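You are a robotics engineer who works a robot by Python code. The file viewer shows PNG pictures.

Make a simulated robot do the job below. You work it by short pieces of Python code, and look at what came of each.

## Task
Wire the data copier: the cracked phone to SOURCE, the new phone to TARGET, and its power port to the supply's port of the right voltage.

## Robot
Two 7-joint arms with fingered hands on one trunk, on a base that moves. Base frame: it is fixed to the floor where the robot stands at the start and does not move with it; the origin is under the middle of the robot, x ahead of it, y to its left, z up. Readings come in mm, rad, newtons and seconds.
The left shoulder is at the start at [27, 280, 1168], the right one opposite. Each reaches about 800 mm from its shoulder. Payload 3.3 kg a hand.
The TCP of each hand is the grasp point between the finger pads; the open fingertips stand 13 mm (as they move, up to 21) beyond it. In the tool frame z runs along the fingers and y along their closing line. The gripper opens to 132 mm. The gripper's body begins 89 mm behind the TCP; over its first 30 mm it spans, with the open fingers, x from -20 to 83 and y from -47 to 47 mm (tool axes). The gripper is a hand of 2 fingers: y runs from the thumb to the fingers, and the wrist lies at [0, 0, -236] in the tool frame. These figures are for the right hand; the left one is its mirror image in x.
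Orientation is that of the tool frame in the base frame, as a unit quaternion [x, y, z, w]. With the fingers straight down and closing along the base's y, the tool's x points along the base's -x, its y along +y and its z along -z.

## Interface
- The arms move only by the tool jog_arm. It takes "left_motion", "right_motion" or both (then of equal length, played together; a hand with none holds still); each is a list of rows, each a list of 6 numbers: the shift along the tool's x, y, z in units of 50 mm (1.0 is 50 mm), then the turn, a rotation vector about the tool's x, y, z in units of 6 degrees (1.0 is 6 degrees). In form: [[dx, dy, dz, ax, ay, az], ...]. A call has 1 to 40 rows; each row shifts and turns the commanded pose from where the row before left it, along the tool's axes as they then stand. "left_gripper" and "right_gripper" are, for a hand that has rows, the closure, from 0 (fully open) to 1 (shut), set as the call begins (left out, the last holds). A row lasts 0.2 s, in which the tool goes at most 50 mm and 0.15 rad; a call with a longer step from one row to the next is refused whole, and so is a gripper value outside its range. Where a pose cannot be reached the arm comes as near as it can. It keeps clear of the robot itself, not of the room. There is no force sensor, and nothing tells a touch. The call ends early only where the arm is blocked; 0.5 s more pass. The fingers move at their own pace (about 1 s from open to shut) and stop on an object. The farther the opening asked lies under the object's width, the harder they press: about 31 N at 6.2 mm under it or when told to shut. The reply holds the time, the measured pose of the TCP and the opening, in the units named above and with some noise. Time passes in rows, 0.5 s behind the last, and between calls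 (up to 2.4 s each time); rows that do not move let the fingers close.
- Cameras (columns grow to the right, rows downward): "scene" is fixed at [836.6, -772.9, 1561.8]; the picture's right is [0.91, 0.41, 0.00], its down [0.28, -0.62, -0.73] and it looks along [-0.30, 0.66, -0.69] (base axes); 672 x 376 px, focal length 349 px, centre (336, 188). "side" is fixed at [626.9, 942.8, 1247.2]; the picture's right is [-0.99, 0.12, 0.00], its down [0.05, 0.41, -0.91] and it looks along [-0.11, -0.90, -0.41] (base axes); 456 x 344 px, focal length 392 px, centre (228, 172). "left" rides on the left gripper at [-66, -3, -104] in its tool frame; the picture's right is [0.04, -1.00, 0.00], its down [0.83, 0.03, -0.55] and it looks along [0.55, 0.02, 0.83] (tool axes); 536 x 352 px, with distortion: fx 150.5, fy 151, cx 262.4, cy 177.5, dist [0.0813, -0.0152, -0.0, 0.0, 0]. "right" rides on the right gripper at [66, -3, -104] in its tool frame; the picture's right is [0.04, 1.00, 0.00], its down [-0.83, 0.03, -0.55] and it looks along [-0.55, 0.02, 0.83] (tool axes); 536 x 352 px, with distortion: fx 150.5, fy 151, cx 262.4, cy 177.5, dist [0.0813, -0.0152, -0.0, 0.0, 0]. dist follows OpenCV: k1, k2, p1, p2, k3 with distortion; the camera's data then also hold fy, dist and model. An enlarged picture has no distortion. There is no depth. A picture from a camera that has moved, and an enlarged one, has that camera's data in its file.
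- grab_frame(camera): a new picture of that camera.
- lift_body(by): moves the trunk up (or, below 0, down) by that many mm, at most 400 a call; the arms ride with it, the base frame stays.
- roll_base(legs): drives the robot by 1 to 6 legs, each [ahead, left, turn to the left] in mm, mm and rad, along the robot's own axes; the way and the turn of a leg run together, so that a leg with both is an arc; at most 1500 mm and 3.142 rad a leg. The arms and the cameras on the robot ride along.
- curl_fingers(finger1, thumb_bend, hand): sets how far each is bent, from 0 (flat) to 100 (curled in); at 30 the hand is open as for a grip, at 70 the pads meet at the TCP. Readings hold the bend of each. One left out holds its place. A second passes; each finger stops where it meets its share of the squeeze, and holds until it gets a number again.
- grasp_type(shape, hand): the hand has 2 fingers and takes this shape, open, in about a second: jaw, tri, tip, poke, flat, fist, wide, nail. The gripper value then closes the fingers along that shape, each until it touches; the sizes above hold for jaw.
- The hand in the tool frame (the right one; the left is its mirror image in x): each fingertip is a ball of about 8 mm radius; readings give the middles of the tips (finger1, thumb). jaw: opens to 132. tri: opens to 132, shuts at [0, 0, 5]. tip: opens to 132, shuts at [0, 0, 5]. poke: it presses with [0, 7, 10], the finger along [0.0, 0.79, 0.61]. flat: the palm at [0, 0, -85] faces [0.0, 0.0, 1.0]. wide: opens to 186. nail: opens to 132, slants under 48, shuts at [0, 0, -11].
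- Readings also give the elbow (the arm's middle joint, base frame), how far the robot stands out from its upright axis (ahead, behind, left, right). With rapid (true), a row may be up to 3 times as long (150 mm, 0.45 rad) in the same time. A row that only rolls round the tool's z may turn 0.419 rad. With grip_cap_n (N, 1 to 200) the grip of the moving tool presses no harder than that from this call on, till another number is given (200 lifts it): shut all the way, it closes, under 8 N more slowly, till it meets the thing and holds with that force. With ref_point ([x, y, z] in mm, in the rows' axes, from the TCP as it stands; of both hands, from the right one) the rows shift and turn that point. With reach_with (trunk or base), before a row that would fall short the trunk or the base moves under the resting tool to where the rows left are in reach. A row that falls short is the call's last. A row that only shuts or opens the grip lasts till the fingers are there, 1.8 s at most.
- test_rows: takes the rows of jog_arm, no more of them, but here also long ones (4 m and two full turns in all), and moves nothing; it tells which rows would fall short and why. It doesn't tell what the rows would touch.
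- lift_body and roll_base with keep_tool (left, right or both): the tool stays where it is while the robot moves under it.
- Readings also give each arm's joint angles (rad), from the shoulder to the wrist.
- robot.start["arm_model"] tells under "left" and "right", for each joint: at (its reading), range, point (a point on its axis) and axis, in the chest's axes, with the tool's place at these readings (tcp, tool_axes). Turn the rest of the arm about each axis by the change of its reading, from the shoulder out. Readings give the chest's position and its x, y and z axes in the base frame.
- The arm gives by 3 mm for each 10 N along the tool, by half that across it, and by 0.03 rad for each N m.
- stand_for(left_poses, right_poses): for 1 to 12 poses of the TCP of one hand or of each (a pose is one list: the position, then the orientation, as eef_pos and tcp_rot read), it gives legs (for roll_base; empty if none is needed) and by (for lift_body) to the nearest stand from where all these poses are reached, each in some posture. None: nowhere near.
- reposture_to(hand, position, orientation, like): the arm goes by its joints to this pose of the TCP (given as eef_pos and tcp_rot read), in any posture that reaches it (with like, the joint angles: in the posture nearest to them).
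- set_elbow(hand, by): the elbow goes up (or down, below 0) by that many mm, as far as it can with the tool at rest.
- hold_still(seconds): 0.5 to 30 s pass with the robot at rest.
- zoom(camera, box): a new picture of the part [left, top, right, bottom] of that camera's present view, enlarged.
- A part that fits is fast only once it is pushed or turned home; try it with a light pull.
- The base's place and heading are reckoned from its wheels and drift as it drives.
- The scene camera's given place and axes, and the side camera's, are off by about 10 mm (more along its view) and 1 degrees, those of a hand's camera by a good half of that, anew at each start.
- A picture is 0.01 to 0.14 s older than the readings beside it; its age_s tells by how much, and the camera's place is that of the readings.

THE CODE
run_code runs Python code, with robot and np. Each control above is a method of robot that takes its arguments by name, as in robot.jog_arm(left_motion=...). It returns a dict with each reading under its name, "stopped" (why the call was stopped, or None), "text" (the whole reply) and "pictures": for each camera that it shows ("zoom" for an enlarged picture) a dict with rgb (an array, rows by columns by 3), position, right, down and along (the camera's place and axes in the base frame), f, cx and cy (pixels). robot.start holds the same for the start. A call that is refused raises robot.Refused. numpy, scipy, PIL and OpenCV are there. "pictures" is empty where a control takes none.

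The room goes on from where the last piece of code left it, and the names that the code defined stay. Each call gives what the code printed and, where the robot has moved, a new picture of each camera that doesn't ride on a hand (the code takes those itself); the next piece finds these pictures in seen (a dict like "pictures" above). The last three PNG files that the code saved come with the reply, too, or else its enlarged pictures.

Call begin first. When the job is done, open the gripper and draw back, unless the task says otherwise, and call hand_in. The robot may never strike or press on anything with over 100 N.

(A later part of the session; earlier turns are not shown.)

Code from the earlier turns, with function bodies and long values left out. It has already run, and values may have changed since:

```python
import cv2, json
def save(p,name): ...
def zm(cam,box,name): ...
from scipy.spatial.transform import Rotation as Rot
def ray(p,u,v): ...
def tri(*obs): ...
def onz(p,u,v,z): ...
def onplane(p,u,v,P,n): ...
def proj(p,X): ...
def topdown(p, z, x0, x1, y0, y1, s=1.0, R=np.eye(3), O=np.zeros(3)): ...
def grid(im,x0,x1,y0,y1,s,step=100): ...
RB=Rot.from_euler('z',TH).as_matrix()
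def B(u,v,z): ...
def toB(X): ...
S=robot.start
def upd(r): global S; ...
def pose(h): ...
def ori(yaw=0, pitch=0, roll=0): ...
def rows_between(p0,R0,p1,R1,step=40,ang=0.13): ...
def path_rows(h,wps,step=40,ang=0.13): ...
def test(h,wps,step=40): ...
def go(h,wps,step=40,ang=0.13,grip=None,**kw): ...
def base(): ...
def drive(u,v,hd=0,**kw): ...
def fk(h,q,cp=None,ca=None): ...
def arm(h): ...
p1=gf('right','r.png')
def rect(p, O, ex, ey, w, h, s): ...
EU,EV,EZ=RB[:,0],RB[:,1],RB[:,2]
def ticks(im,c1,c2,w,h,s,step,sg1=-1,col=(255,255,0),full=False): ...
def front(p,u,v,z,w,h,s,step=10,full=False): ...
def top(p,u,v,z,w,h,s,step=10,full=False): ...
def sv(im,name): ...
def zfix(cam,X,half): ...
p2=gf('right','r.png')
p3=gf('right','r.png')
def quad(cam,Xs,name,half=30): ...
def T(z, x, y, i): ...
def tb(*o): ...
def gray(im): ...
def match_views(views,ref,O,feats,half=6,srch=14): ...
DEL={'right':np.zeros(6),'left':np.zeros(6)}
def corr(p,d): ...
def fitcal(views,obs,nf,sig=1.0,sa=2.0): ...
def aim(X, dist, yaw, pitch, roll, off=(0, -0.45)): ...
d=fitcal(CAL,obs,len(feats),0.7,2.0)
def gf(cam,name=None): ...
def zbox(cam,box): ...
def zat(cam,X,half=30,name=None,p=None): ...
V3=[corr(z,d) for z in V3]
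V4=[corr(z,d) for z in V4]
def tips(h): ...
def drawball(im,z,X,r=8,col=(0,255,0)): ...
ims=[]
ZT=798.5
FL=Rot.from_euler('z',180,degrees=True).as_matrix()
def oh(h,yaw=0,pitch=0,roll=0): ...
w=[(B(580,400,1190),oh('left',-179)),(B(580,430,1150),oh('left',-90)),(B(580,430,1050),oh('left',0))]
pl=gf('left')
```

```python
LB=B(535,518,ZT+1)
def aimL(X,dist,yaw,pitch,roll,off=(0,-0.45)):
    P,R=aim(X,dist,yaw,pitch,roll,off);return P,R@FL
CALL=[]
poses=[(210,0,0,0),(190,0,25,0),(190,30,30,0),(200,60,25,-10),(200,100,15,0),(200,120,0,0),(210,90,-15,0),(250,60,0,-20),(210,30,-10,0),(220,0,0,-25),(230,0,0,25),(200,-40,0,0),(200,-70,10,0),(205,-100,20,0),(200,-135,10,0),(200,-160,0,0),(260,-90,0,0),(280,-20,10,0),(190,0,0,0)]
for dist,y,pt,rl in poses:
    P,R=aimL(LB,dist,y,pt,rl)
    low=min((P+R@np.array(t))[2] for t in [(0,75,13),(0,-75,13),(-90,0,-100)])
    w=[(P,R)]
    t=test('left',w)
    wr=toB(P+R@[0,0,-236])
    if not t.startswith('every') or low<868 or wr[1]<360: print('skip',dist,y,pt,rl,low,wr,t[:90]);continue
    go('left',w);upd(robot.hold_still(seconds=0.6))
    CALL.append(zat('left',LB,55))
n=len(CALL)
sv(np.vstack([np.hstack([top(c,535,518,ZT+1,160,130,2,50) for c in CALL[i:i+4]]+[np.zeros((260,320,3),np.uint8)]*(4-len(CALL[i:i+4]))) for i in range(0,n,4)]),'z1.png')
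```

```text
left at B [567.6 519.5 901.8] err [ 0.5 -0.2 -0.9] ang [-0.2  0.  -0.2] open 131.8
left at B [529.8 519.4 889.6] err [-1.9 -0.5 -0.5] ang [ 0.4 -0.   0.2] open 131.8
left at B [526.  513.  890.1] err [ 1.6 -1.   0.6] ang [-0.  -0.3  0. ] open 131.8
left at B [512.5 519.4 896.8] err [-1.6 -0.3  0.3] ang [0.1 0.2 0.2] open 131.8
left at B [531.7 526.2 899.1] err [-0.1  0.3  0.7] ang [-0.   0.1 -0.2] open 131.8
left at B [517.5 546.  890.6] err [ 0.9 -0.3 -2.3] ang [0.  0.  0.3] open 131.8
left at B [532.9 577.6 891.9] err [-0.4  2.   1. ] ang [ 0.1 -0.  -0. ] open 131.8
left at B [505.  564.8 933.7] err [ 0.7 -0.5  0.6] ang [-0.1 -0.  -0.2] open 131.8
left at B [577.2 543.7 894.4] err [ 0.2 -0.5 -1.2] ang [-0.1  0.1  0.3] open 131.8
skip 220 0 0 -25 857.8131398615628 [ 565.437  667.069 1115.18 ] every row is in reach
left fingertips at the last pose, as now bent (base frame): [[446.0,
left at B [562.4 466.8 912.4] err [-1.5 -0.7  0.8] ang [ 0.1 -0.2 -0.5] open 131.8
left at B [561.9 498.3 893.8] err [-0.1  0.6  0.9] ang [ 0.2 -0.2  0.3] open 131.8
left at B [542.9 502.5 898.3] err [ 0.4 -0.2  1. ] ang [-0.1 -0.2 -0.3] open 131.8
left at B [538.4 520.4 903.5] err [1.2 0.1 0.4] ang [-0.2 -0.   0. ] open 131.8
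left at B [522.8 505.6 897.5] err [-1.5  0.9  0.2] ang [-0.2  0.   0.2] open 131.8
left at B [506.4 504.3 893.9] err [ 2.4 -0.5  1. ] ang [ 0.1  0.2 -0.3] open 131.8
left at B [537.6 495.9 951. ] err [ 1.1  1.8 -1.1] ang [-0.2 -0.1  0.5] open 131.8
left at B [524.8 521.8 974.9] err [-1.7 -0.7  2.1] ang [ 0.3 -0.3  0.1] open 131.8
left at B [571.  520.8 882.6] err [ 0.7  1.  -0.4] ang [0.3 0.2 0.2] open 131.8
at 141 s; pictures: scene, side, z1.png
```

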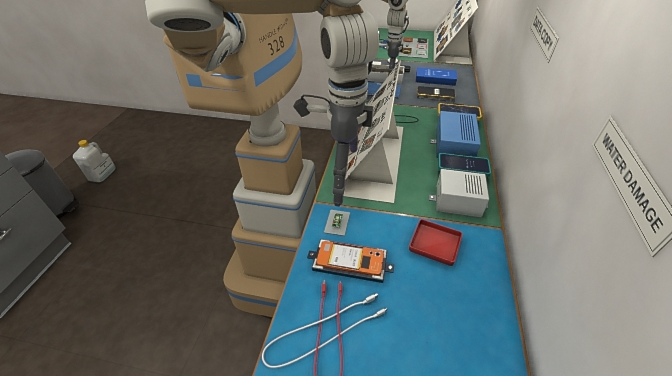

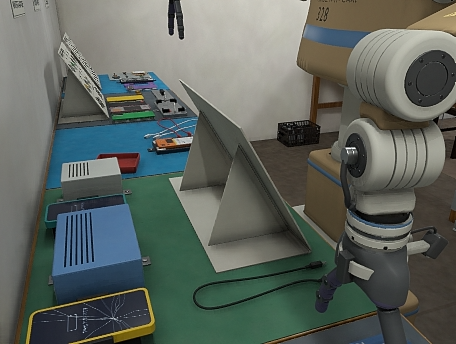

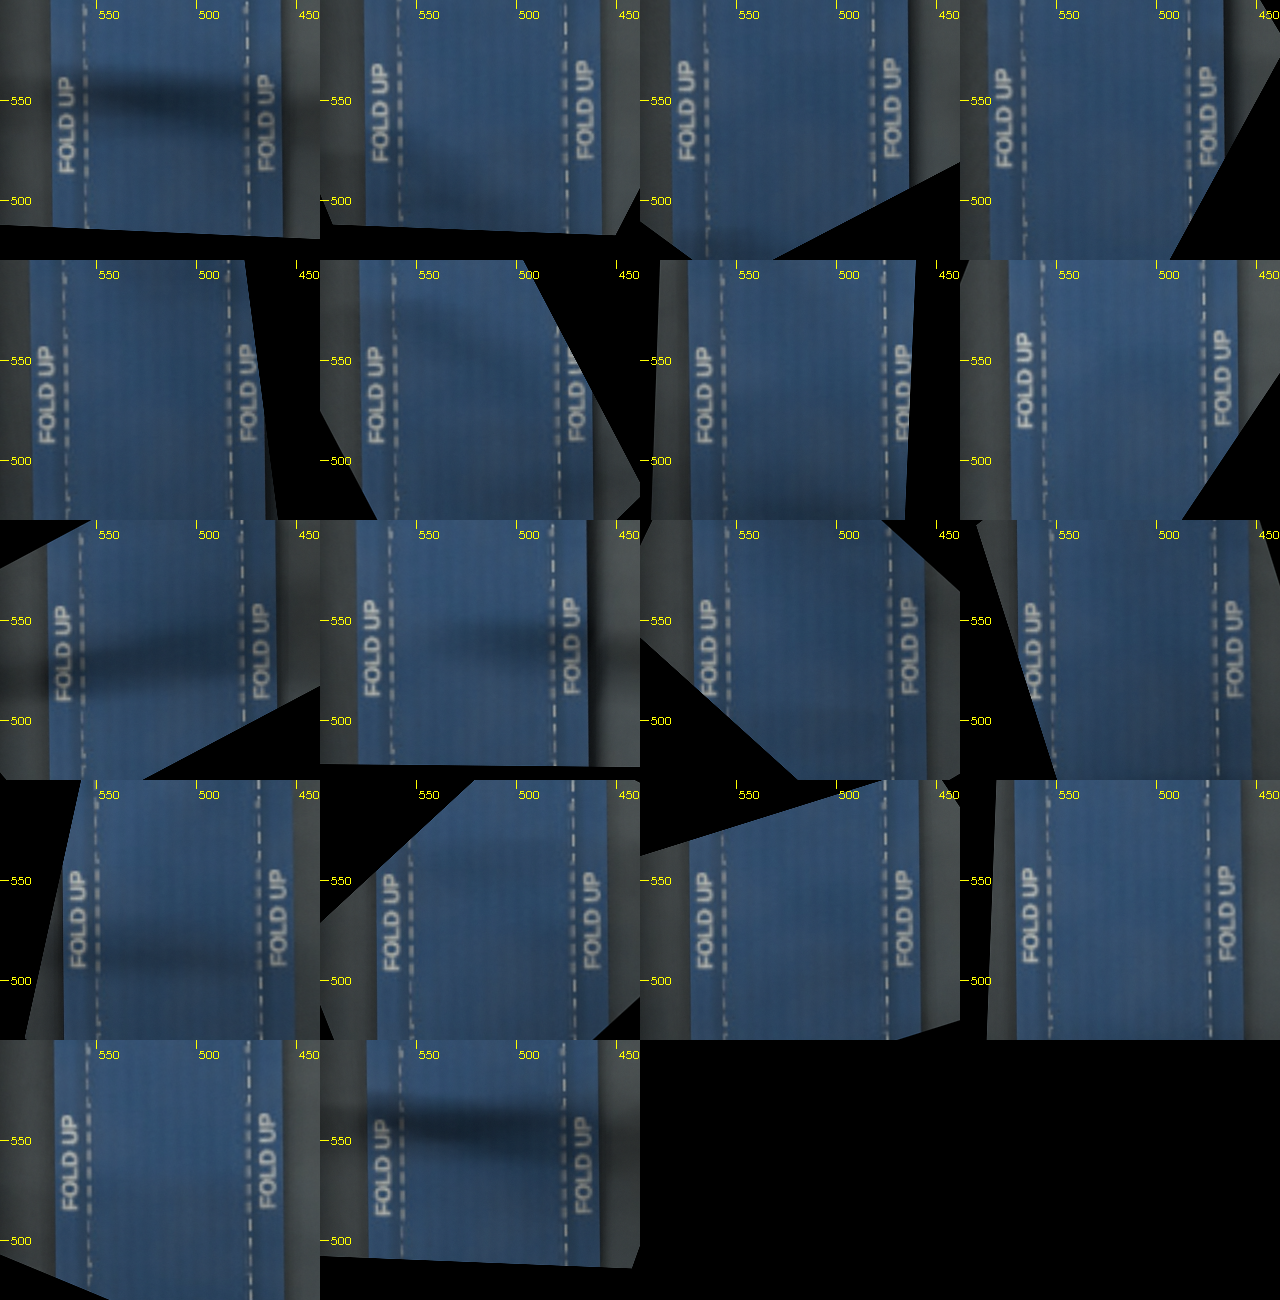

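```python
wC,hC=200,150
# ref view 1: letters at x=30 & 132.5 (mm from left of a 160 wide view), y from 33..78 (130 high)
feats=[(x+20,y+10) for x in (30,132.5) for y in (38,50,62,74)]
obsL=match_views(CALL,CALL[1],LB,feats,half=7,srch=16)
print(len(obsL),[sum(o[0]==i for o in obsL) for i in range(len(CALL))])
dL=fitcal(CALL,obsL,len(feats),0.7,2.0)
```

```text
139 [8, 8, 8, 8, 8, 7, 5, 8, 8, 8, 8, 7, 8, 8, 8, 8, 8, 8]
delta [-0.762 -0.435 -1.908 -0.899  2.762  5.287] sd [0.599 0.955 1.559 2.189 4.385 4.944]
pix rms 0.09904598707489187
[[ 0.86 -0.91 -0.36  1.48  1.27  0.32]
 [-0.57 -0.07  0.46 -0.21 -1.03  0.58]
 [-0.32 -0.38 -0.11  0.34 -0.64  0.27]
 [-0.23 -0.3   0.48  0.47 -0.1  -0.64]
 [ 0.47 -0.12 -0.25  0.15 -0.15  1.09]
 [ 0.68 -0.02  0.35 -0.09  0.83  0.41]
 [-0.74  0.18  0.01 -0.21 -1.28  0.24]
 [ 0.36  0.44 -0.56 -0.34  0.35  0.86]
 [-0.42  0.78 -0.73 -0.53 -0.77 -0.04]
 [ 0.21  0.02  1.07 -0.5   0.08 -0.54]
 [-0.06 -0.83  0.12  1.15  0.14 -0.02]
 [ 0.12  0.16  0.38 -0.29 -0.07  0.48]
 [ 0.67  0.73 -0.43 -1.46  1.33  0.07]
 [-0.46  0.03 -0.06  0.22  0.11 -1.46]
 [-0.13  0.22 -0.3  -0.1   0.03 -0.62]
 [ 0.02  0.36 -0.27 -0.61  0.17 -0.2 ]
 [-0.01 -0.48  0.44  0.54  0.57 -0.85]
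 [-0.36  0.09 -0.13 -0.   -0.69  0.19]]
[[550.1 563.6 812.3]
 [539.1 563.6 812.3]
 [527.9 563.7 812.3]
 [516.9 563.6 812.3]
 [549.5 469.4 812.3]
 [538.4 469.5 812.4]
 [527.4 469.5 812.3]
 [516.3 469.5 812.3]]
at 141 s; pictures: none, as the robot has not moved
```

```python
DEL['left']=dL.copy()
go('left',[(B(560,450,1150),oh('left',0))],grip=0.8)
drive(262,-40);arm('left');arm('right')
c1=gf('left')
go('left',[(B(700,330,1140),oh('left',-30,0))]);arm('left')
c2=gf('left')
sv(np.vstack([cv2.resize(c['rgb'],None,fx=2,fy=2,interpolation=cv2.INTER_CUBIC) for c in(c1,c2)]),'z1.png')
```

```text
left at B [ 560.1  451.1 1149.1] err [ 0.1  1.1 -0.9] ang [0.2 0.1 0.1] open 31.3
base B [261.4 -36.2   0. ] hd -0.6
left q [2.508, 0.867, -2.416, 1.628, -1.484, 0.543, 0.529] elbow [ 422.  455. 1449.] j5 [ 608.  382. 1449.] wrist [ 627.  413. 1389.] chest [ 267.  -35. 1298.]
right q [2.562, 0.873, -2.482, 1.665, -1.456, 0.557, 0.557] elbow [ 411. -527. 1453.] j5 [ 598. -456. 1449.] wrist [ 618. -488. 1389.] chest [ 267.  -35. 1298.]
left at B [ 700.9  333.2 1140.6] err [0.9 3.2 0.6] ang [ 0.1 -0.1  0.1] open 27.1
left q [2.335, 0.539, -2.424, 1.422, -1.274, 0.677, 0.187] elbow [ 486.  378. 1460.] j5 [ 668.  299. 1433.] wrist [ 697.  333. 1378.] chest [ 267.  -36. 1296.]
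at 146 s; pictures: scene, side, z1.png
```

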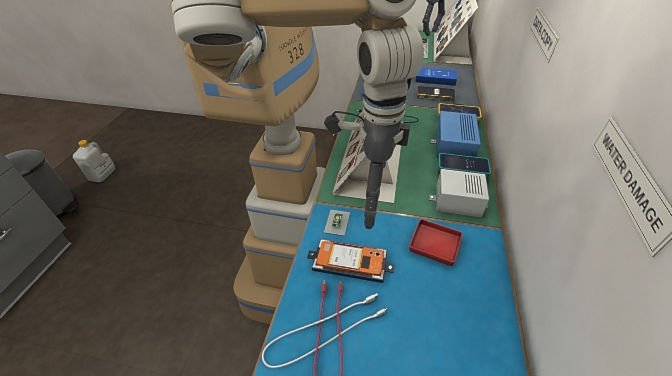

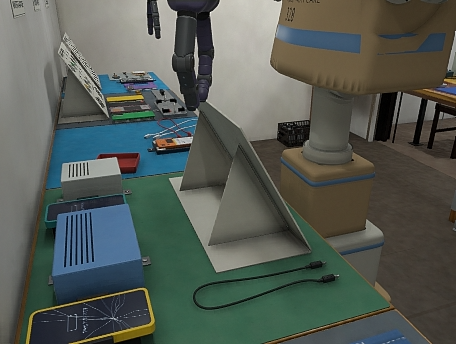

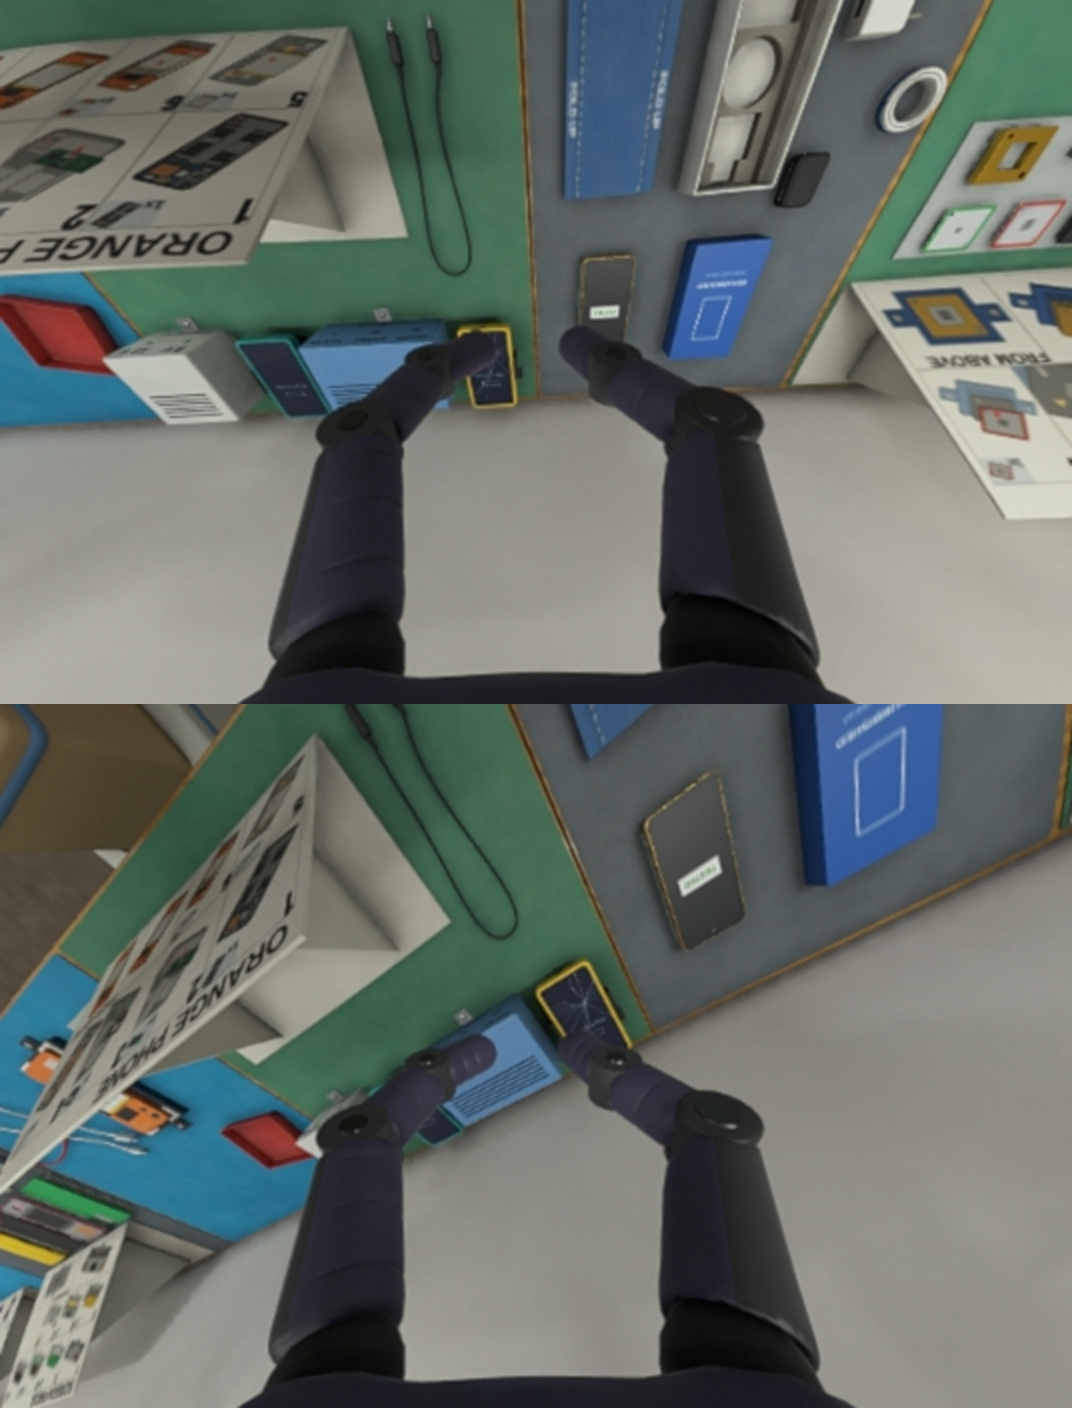

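```python
def P2(c,x,y,oy=0): return (c,(x-0.5)/2,(y-oy-0.5)/2)
tb(P2(c1,248,264),P2(c2,304,937,704))
tb(P2(c1,407,237),P2(c2,450,922,704))
tb(P2(c1,348,27),P2(c2,316,734,704))
tb(P2(c1,343,231),P2(c2,399,950,704))
tb(P2(c1,381,315),P2(c2,462,1017,704))
print(test('left',[(B(750,330,1100),oh('left',0)),(B(750,330,870),oh('left',0)),(B(750,240,870),oh('left',0)),(B(750,120,870),oh('left',0))]))
```

```text
[ 613.5  250.  1069.5] [0.1, 0.1]
[652.8 249.1 814.3] [0.6, 0.6]
[462.4 245.9 807.5] [0.6, 0.6]
[643.  167.  812.9] [0.9, 0.9]
[764.4 177.7 817. ] [0.4, 0.4]
every row is in reach
left fingertips at the last pose, as now bent (base frame): [[710.0, 253.0, 865.0], [701.0, 295.0, 866.0]]
at 146 s; pictures: scene, side
```

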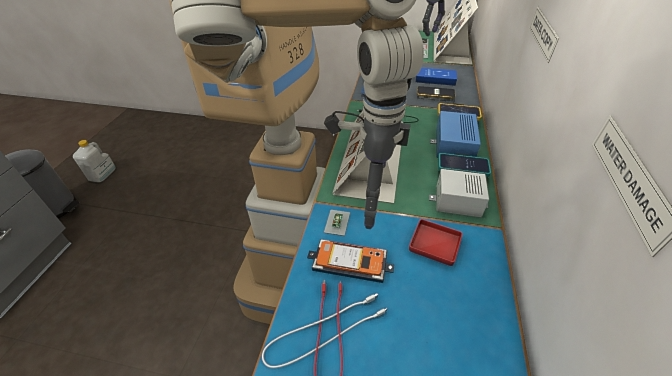

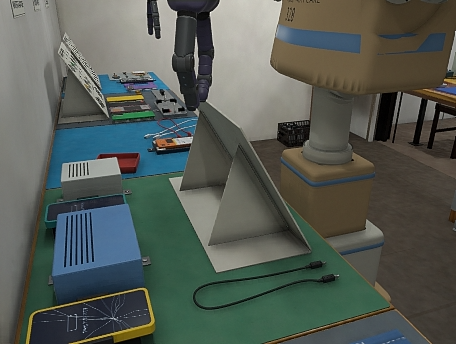

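```python
p1c,p2c,p3c=[corr(p,d) for p in (p1,p2,p3)]
print('supply screw R');tb((p1c,256,101),(p2c,421,237),(p3c,443,243))
print('supply screw L');tb(P2(c1,186,324),P2(c2,334,1096,704))
go('right',[(B(680,-330,1100),oh('right',30))])
r1=gf('right');sv(cv2.resize(r1['rgb'],None,fx=2,fy=2,interpolation=cv2.INTER_CUBIC),'r.png')
zr=zat('right',B(770,-125,810),30);zl=zat('left',B(770,178,810),30)
sv(np.hstack([zr['rgb'],zl['rgb']]),'z1.png')
z=zm('scene',[300,180,400,236],'z2.png')
```

```text
supply screw R
[ 768.8 -122.8  803.7] [2.0, 1.8, 0.4]
supply screw L
[ 763.3 -103.6  824.4] [0.5, 0.5]
right at B [ 680.9 -332.5 1098.5] err [ 0.9 -2.5 -1.5] ang [ 0.1  0.1 -0.2] open 130.9
at 148 s; pictures: scene, side, r.png, z1.png, z2.png
```

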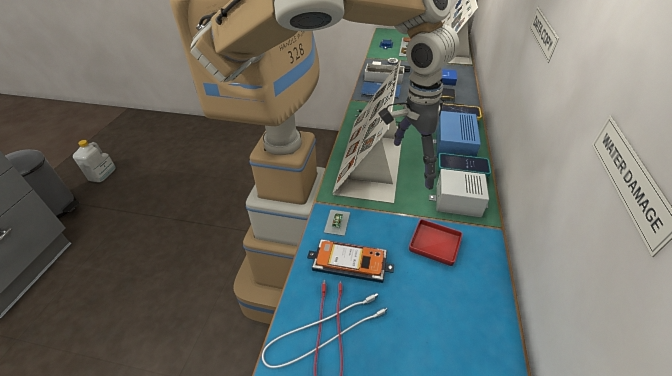

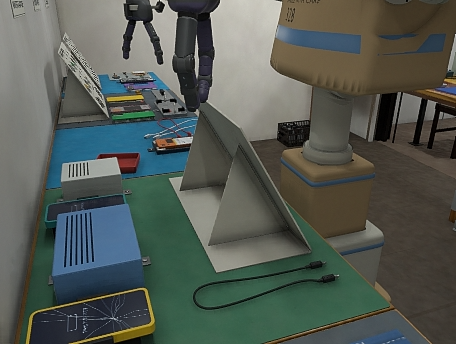

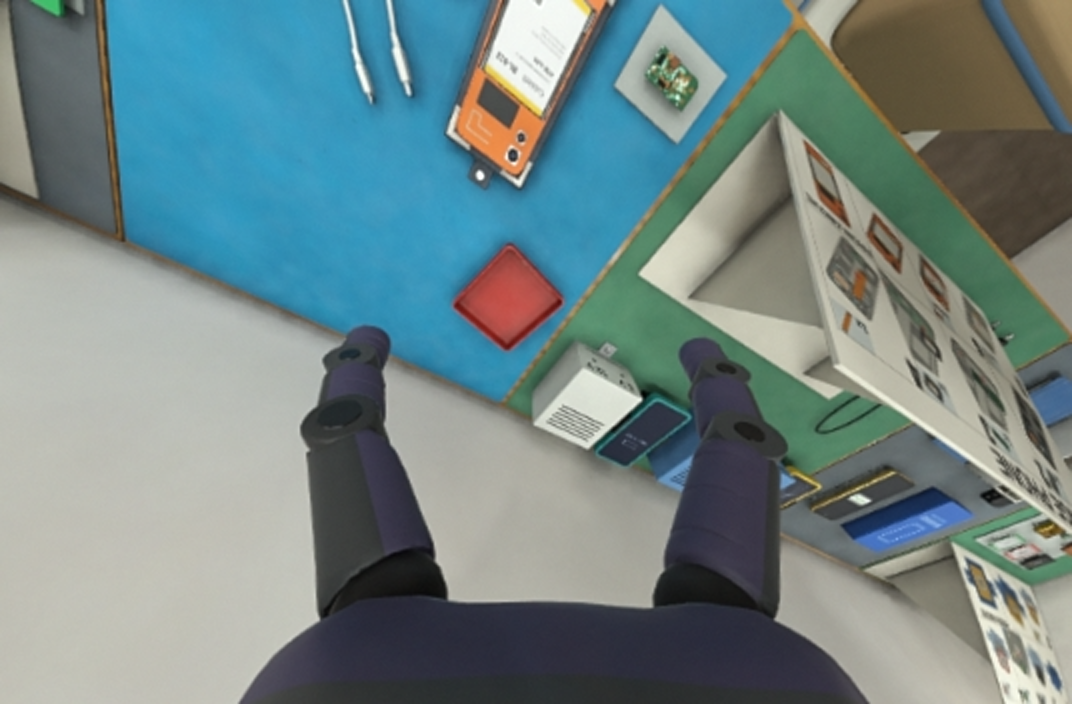

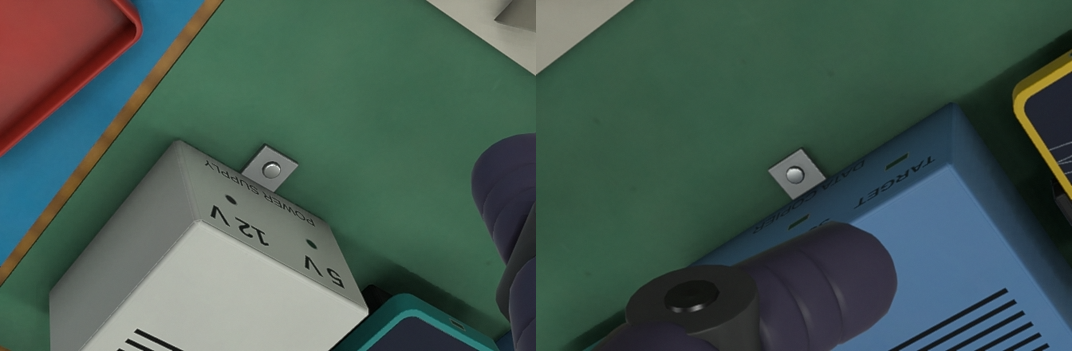

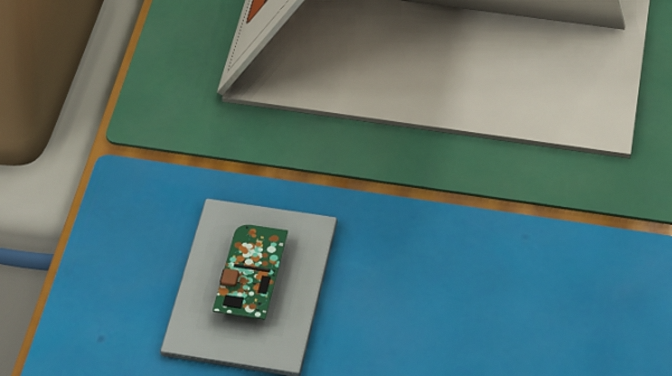

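```python
def clear(h):
    p,R,pts=fk(h,S[h+'_joint angles']);ch=[pts[1],pts[3],pts[4],pts[5],pts[6],p]
    cam=p+R@np.array([85 if h=='right' else -85,0,-104]);out=[]
    def dcard(X):
        u,v,z=toB(X);dv=max(-170-v,v-252,0)
        a=np.array([465,800.]);b=np.array([618,1068.]);c=np.array([655,800.]);q=np.array([u,z])
        ds=[]
        for s,e in((a,b),(b,c)):
            t=np.clip((q-s)@(e-s)/((e-s)@(e-s)),0,1);ds.append(np.linalg.norm(q-s-t*(e-s)))
        return np.hypot(min(ds),dv)
    for a,b in zip(ch[:-1],ch[1:]): out.append(round(min(dcard(a+(b-a)*t) for t in np.linspace(0,1,15))))
    print(' card clearance upper,fore,j5,wrist,hand',out,'cam',round(dcard(cam)))
go('left',[(B(740,340,1100),oh('left',0)),(B(740,340,900),oh('left',0))],grip=0.6);arm('left');clear('left')
upd(robot.hold_still(seconds=1))
z=zat('left',pose('left')[0],45);im=z['rgb'].copy()
for t in tips('left'):drawball(im,z,t)
L1=[zat('left',B(770,178,810),30),zat('left',B(790,325,835),30),zat('left',B(790,230,840),30)]
sv(np.vstack([np.hstack([im,L1[0]['rgb']]),np.hstack([L1[1]['rgb'],L1[2]['rgb']])]),'z1.png')
```

```text
left at B [738.9 336.3 901.2] err [-1.1 -3.7  1.2] ang [ 0.2  0.3 -0. ] open 53.1
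left q [1.618, 0.511, -2.196, 1.044, -1.049, 0.321, 0.609] elbow [ 550.  368. 1291.] j5 [ 724.  318. 1206.] wrist [ 737.  336. 1139.] chest [ 268.  -34. 1297.]
 card clearance upper,fore,j5,wrist,hand [261, 185, 162, 146, 126] cam 88
at 153 s; pictures: scene, side, z1.png
```

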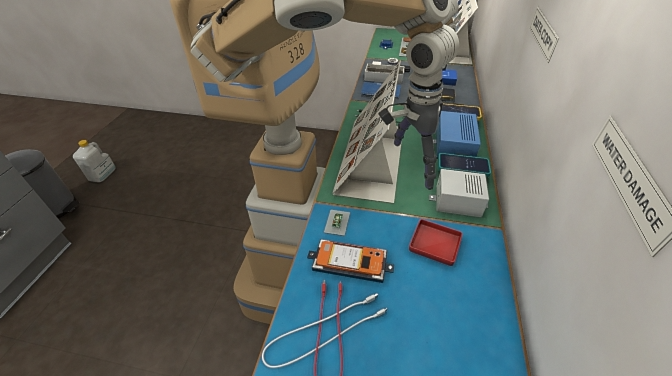

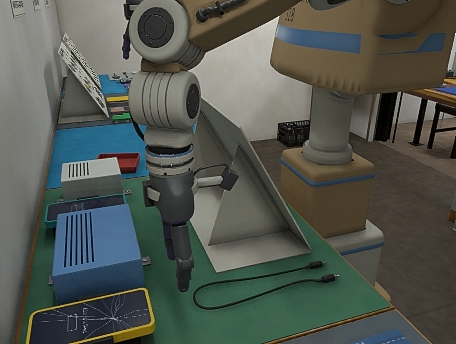

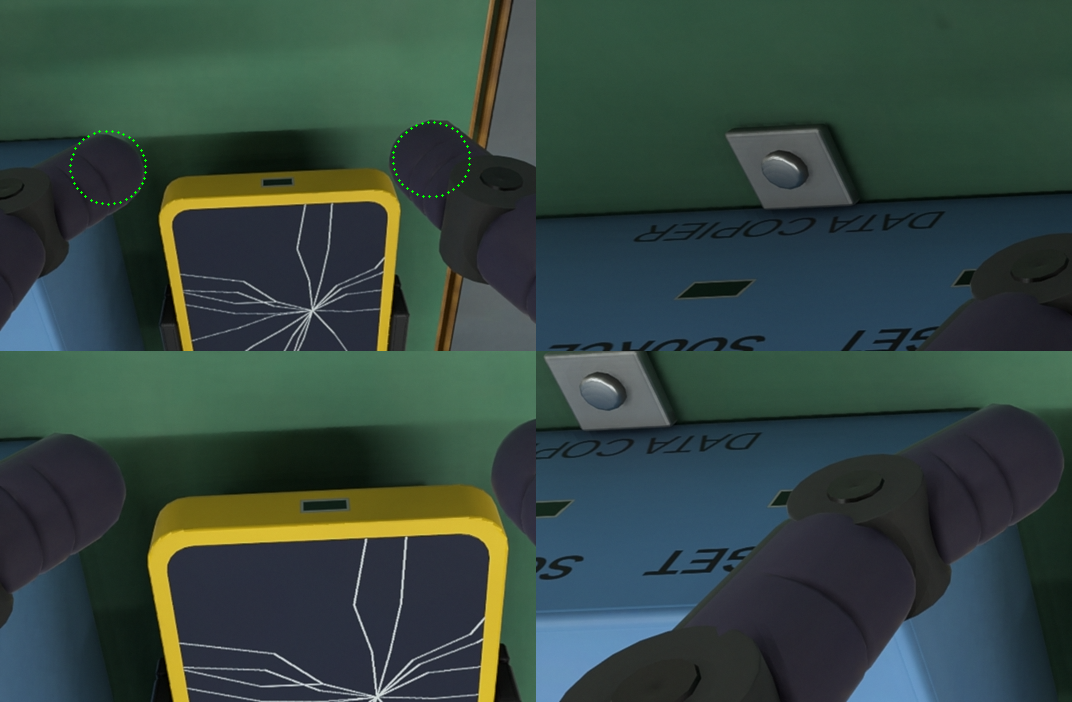

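```python
FV=[]
def viewface(h,Xs,half=30):
    p=gf(h);return [zat(h,X,half,p=p) for X in Xs]
for (u,v,z) in [(748,260,880),(748,180,870),(748,110,880)]:
    go('left',[(B(u,v,z),oh('left',0))],grip=0.1);arm('left');clear('left');upd(robot.hold_still(seconds=0.6))
    FV.append(viewface('left',[B(788,180,840)],50)[0])
FV.append(L1[0])
sv(np.vstack([front(z,786,180,845,210,100,5,10) for z in FV[:3]]),'z1.png')
sv(np.vstack([z['rgb'] for z in FV[:3]]),'z2.png')
```

```text
left at B [746.6 259.  879.3] err [-1.4 -1.  -0.7] ang [-0.2 -0.6 -0. ] open 115.8
left q [1.541, 0.349, -2.128, 0.995, -1.047, 0.262, 0.731] elbow [ 565.  323. 1272.] j5 [ 729.  247. 1186.] wrist [ 743.  261. 1118.] chest [ 268.  -34. 1297.]
 card clearance upper,fore,j5,wrist,hand [222, 157, 134, 124, 101] cam 30
left at B [748.7 180.  869.2] err [ 0.7  0.  -0.8] ang [-0.1  0.1 -0. ] open 119.3
left q [1.485, 0.133, -2.101, 0.848, -1.086, 0.276, 0.81] elbow [ 571.  259. 1256.] j5 [ 730.  168. 1175.] wrist [ 744.  181. 1107.] chest [ 266.  -36. 1297.]
 card clearance upper,fore,j5,wrist,hand [194, 147, 132, 123, 98] cam 28
left at B [748.3 110.5 879.6] err [ 0.3  0.5 -0.4] ang [-0.1  0.1 -0. ] open 119.3
left q [1.477, -0.082, -2.114, 0.668, -1.138, 0.342, 0.857] elbow [ 567.  196. 1254.] j5 [ 726.   96. 1186.] wrist [ 744.  112. 1119.] chest [ 266.  -36. 1297.]
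 card clearance upper,fore,j5,wrist,hand [193, 151, 136, 125, 100] cam 30
at 158 s; pictures: scene, side, z1.png, z2.png
```

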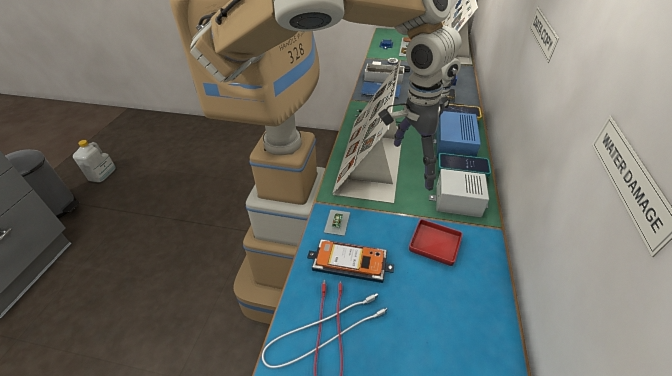

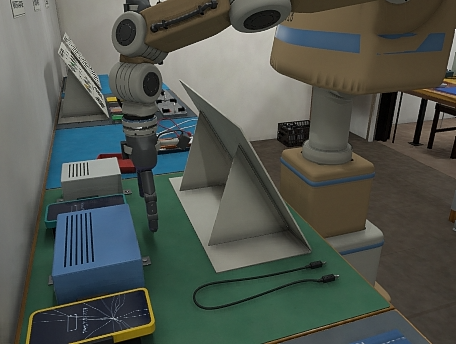

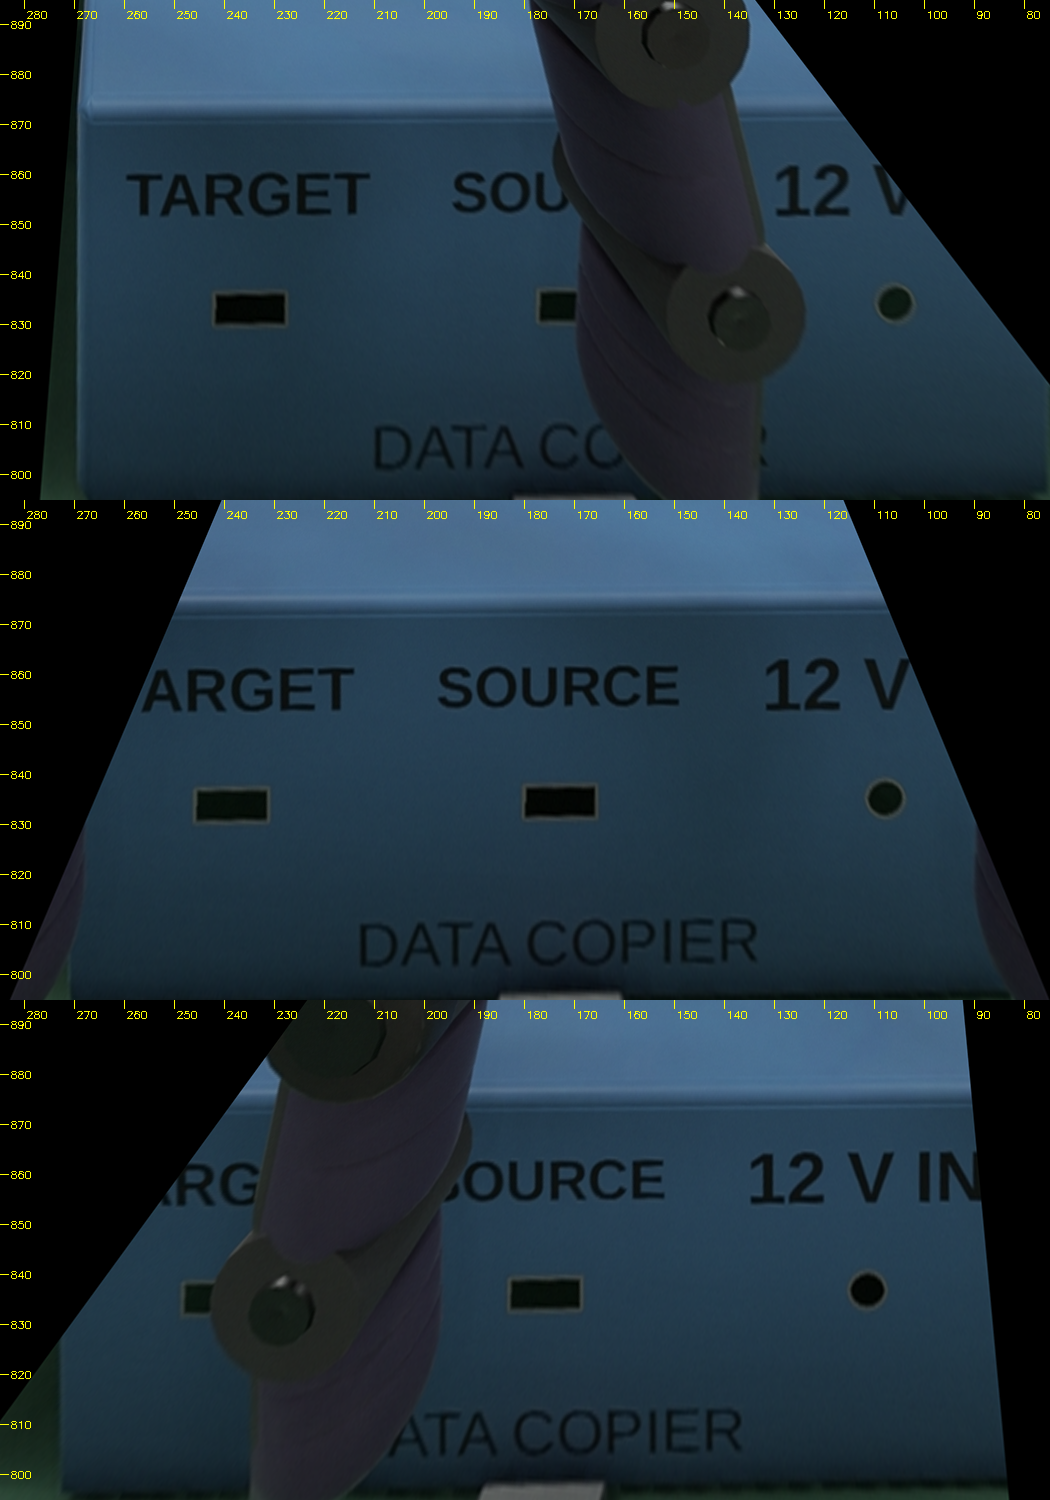

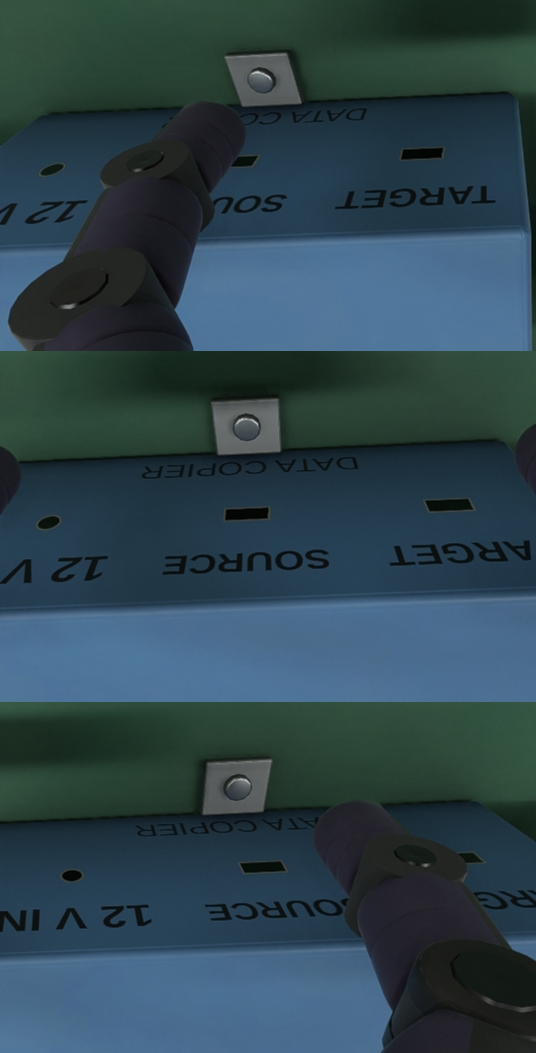

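```python
def FP(z,u,v,zz): return (z,*proj(z,B(u,v,zz)))
def fpx(z,x,y,u=786,v=180,zc=845,w=210,h=100,s=5): return FP(z,u,v+w/2-(x+0.5)/s,zc+h/2-(y+0.5)/s)
print('12V');J12=tb(fpx(FV[0],895.5,303),fpx(FV[1],885.5,298.5),fpx(FV[2],867.5,290))
print('SRC');tb(fpx(FV[1],560.5,302),fpx(FV[2],545.5,295),(L1[0],715-536,289))
print('TGT');tb(fpx(FV[0],250,309),fpx(FV[1],232,305))
print('screw L');tb((FV[0],261,79),(FV[1],247,427-351),(FV[2],238,788-702),(L1[0],785-536,169),(zl,795-536,174))
go('left',[(B(748,340,900),oh('left',0))],grip=0.6)
go('right',[(B(740,-260,900),oh('right',0))]);arm('right');clear('right');upd(robot.hold_still(seconds=0.6))
RV=[zat('right',B(788,-120,840),50)]
go('right',[(B(748,-170,880),oh('right',0))]);arm('right');clear('right');upd(robot.hold_still(seconds=0.6))
RV.append(zat('right',B(788,-120,840),50))
go('right',[(B(748,-100,880),oh('right',0))]);arm('right');clear('right');upd(robot.hold_still(seconds=0.6))
RV.append(zat('right',B(788,-120,840),50));RP=[zat('right',B(788,10,835),30)]
sv(np.vstack([front(z,784,-120,835,140,90,5,10) for z in RV[:3]]),'z1.png')
sv(np.vstack([z['rgb'] for z in RV[:3]+RP]),'z2.png')
```

```text
12V
[782.6 111.1 840.2] [0.7, 0.7, 1.0]
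SRC
[781.4 173.3 841.5] [0.5, 0.6, 0.1]
TGT
[781.3 236.1 839.9] [0.1, 0.1]
screw L
[769.6 173.8 806.4] [1.0, 0.4, 1.3, 0.5, 0.3]
left at B [748.4 340.4 897.9] err [ 0.4  0.4 -2.1] ang [ 0.2 -0.3  0.3] open 52.0
right at B [ 739.6 -260.6  901.8] err [-0.4 -0.6  1.8] ang [ 0.1 -0.1  0.1] open 130.9
right q [1.627, 0.218, -2.189, 1.11, -1.026, 0.297, 0.958] elbow [ 573. -354. 1297.] j5 [ 718. -248. 1208.] wrist [ 735. -260. 1141.] chest [ 269.  -33. 1299.]
 card clearance upper,fore,j5,wrist,hand [297, 189, 164, 149, 130] cam 93
right at B [ 747.1 -169.4  877.7] err [-0.9  0.6 -2.3] ang [-0.7  0.2 -0.2] open 130.9
right q [1.496, -0.138, -2.257, 0.681, -1.049, 0.443, 0.969] elbow [ 567. -251. 1258.] j5 [ 720. -149. 1180.] wrist [ 745. -167. 1116.] chest [ 268.  -33. 1299.]
 card clearance upper,fore,j5,wrist,hand [213, 146, 136, 125, 100] cam 30
right at B [ 747.7 -129.1  877.9] err [ -0.3 -29.1  -2.1] ang [-0.  -0.1 -0.4] open 130.9
right q [1.45, -0.305, -2.382, 0.473, -1.028, 0.592, 1.005] elbow [ 550. -206. 1243.] j5 [ 710. -107. 1175.] wrist [ 743. -129. 1117.] chest [ 268.  -32. 1298.]
 card clearance upper,fore,j5,wrist,hand [192, 135, 133, 124, 100] cam 29
at 167 s; pictures: scene, side, z1.png, z2.png
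```

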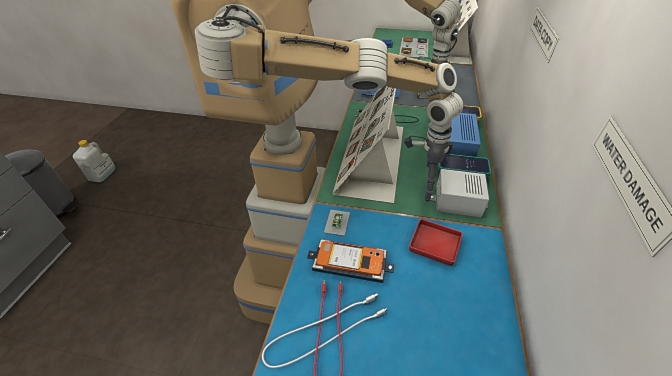

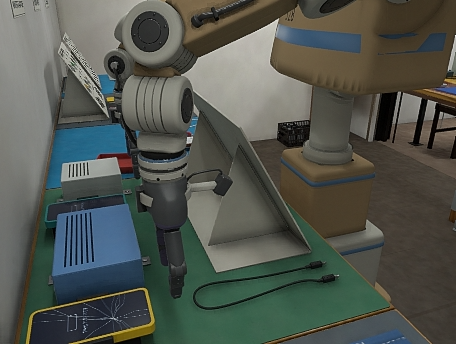

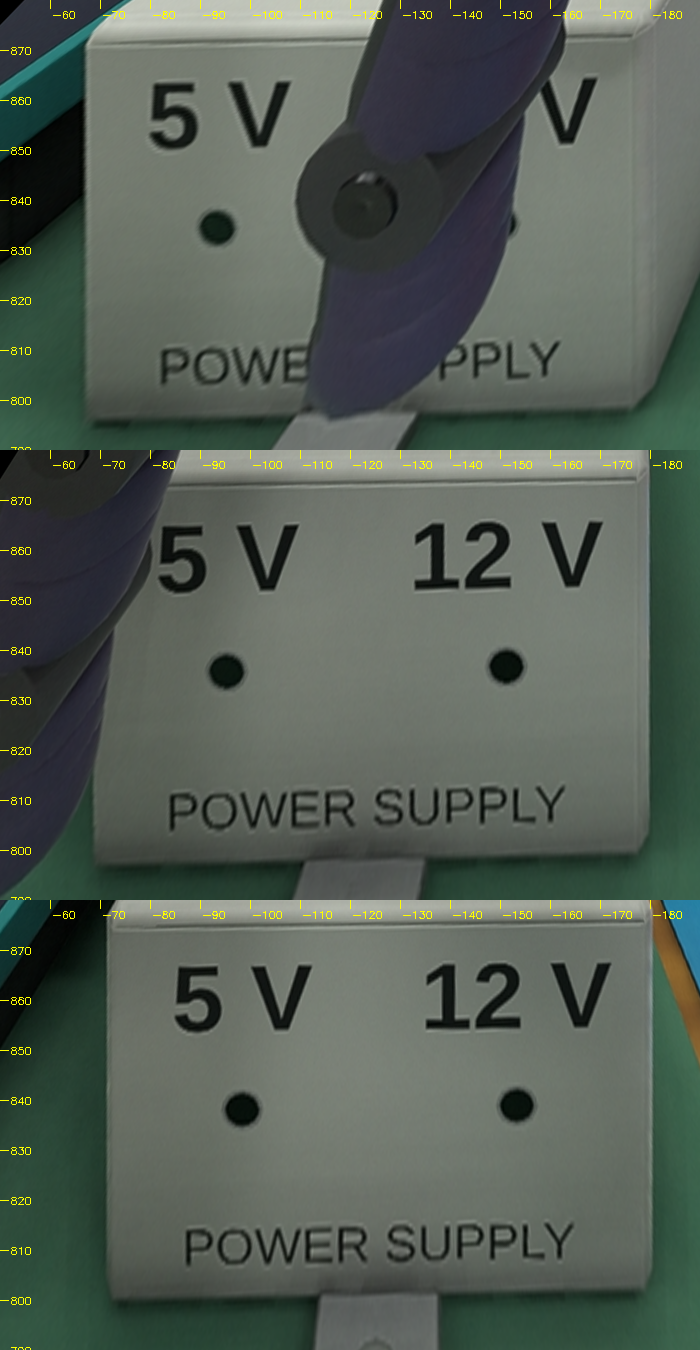

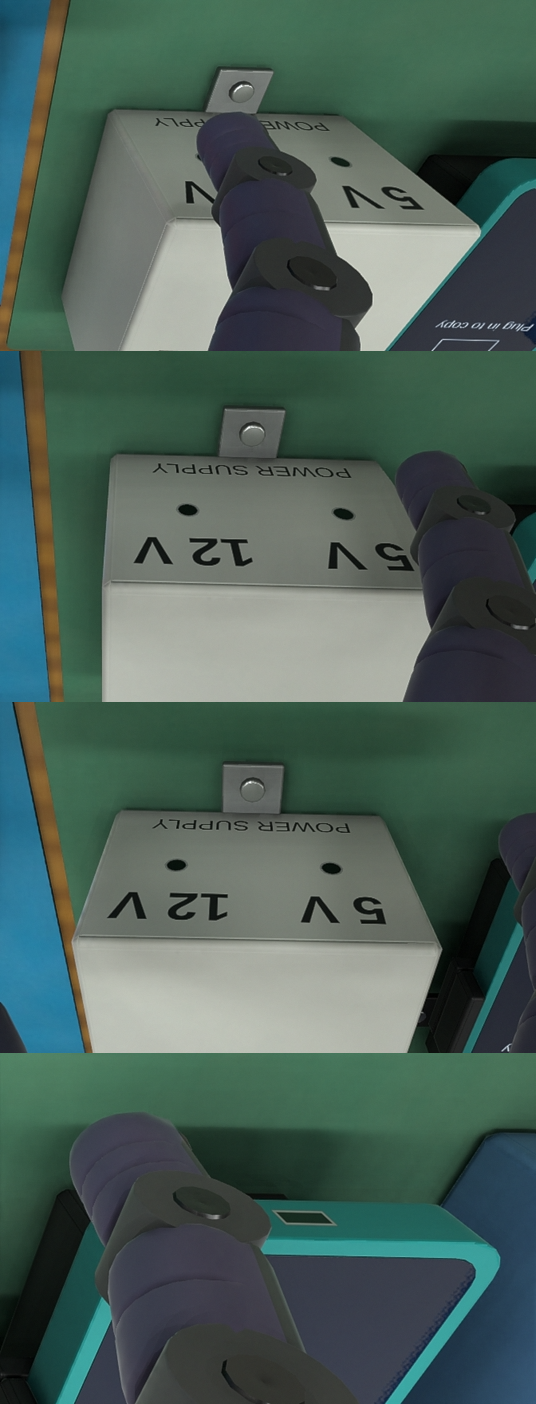

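```python
def go(h,wps,step=40,ang=0.13,grip=None,quiet=False,**kw):
    rows=path_rows(h,wps,step,ang)
    for i in range(0,len(rows),40):
        k={h+'_motion':rows[i:i+40]};k.update(kw)
        if grip is not None:k[h+'_gripper']=grip
        r=upd(robot.jog_arm(**k))
        extra=[l for l in r['text'].split('\n') if l.split(':')[0] not in r]
        if extra: print('NOTE',extra)
        if r.get('stopped') or extra:break
    p,R=pose(h);Q=[w[1] for w in wps if w[1] is not None]
    e=toB(p-wps[-1][0])
    if not quiet or np.linalg.norm(e)>6:
        print(h,'at B',toB(p).round(1),'err',e.round(1),'ang',np.degrees(RB.T@Rot.from_matrix(R@Q[-1].T).as_rotvec()).round(1) if Q else '','open',S[h+'_opening'])
    return r
def here(h): return toB(pose(h)[0])
go('right',[(B(740,-280,900),oh('right',0)),(B(700,-330,1150),oh('right',0))])
go('left',[(B(730,360,1150),oh('left',0)),(B(620,360,1180),oh('left',0))])
drive(225,-200)
# plug dimensions from the earlier views
a=np.radians(38.)
tA=B(647.8,-492.4,0);ax=RB@np.array([np.cos(a),np.sin(a),0]);nn=np.cross(EZ,ax)
im1=ticks(rect(V4[2],tA-ax*18+EZ*(ZT+8),-ax,EZ,60,30,16),0,8,60,30,16,2,sg1=1)
tC=B(674.6,-523.1,0)
im2=ticks(rect(V4[3],tC-ax*18+EZ*(ZT+8),-ax,EZ,60,30,16),0,8,60,30,16,2,sg1=1)
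sv(np.vstack([im1,im2]),'z1.png')
sv(np.vstack([top(V3[0],515,-500,ZT+13,60,24,16,2),top(V3[1],554,-494,ZT+9.5,60,24,16,2)]),'z2.png')
```

```text
right at B [ 702.6 -331.1 1151.5] err [ 2.6 -1.1  1.5] ang [0.1 0.2 0.2] open 131.0
left at B [ 620.1  358.2 1183.4] err [ 0.1 -1.8  3.4] ang [ 0.1 -0.  -0. ] open 52.1
base B [ 224.1 -199.     0. ] hd -0.4
at 176 s; pictures: scene, side, z1.png, z2.png
```

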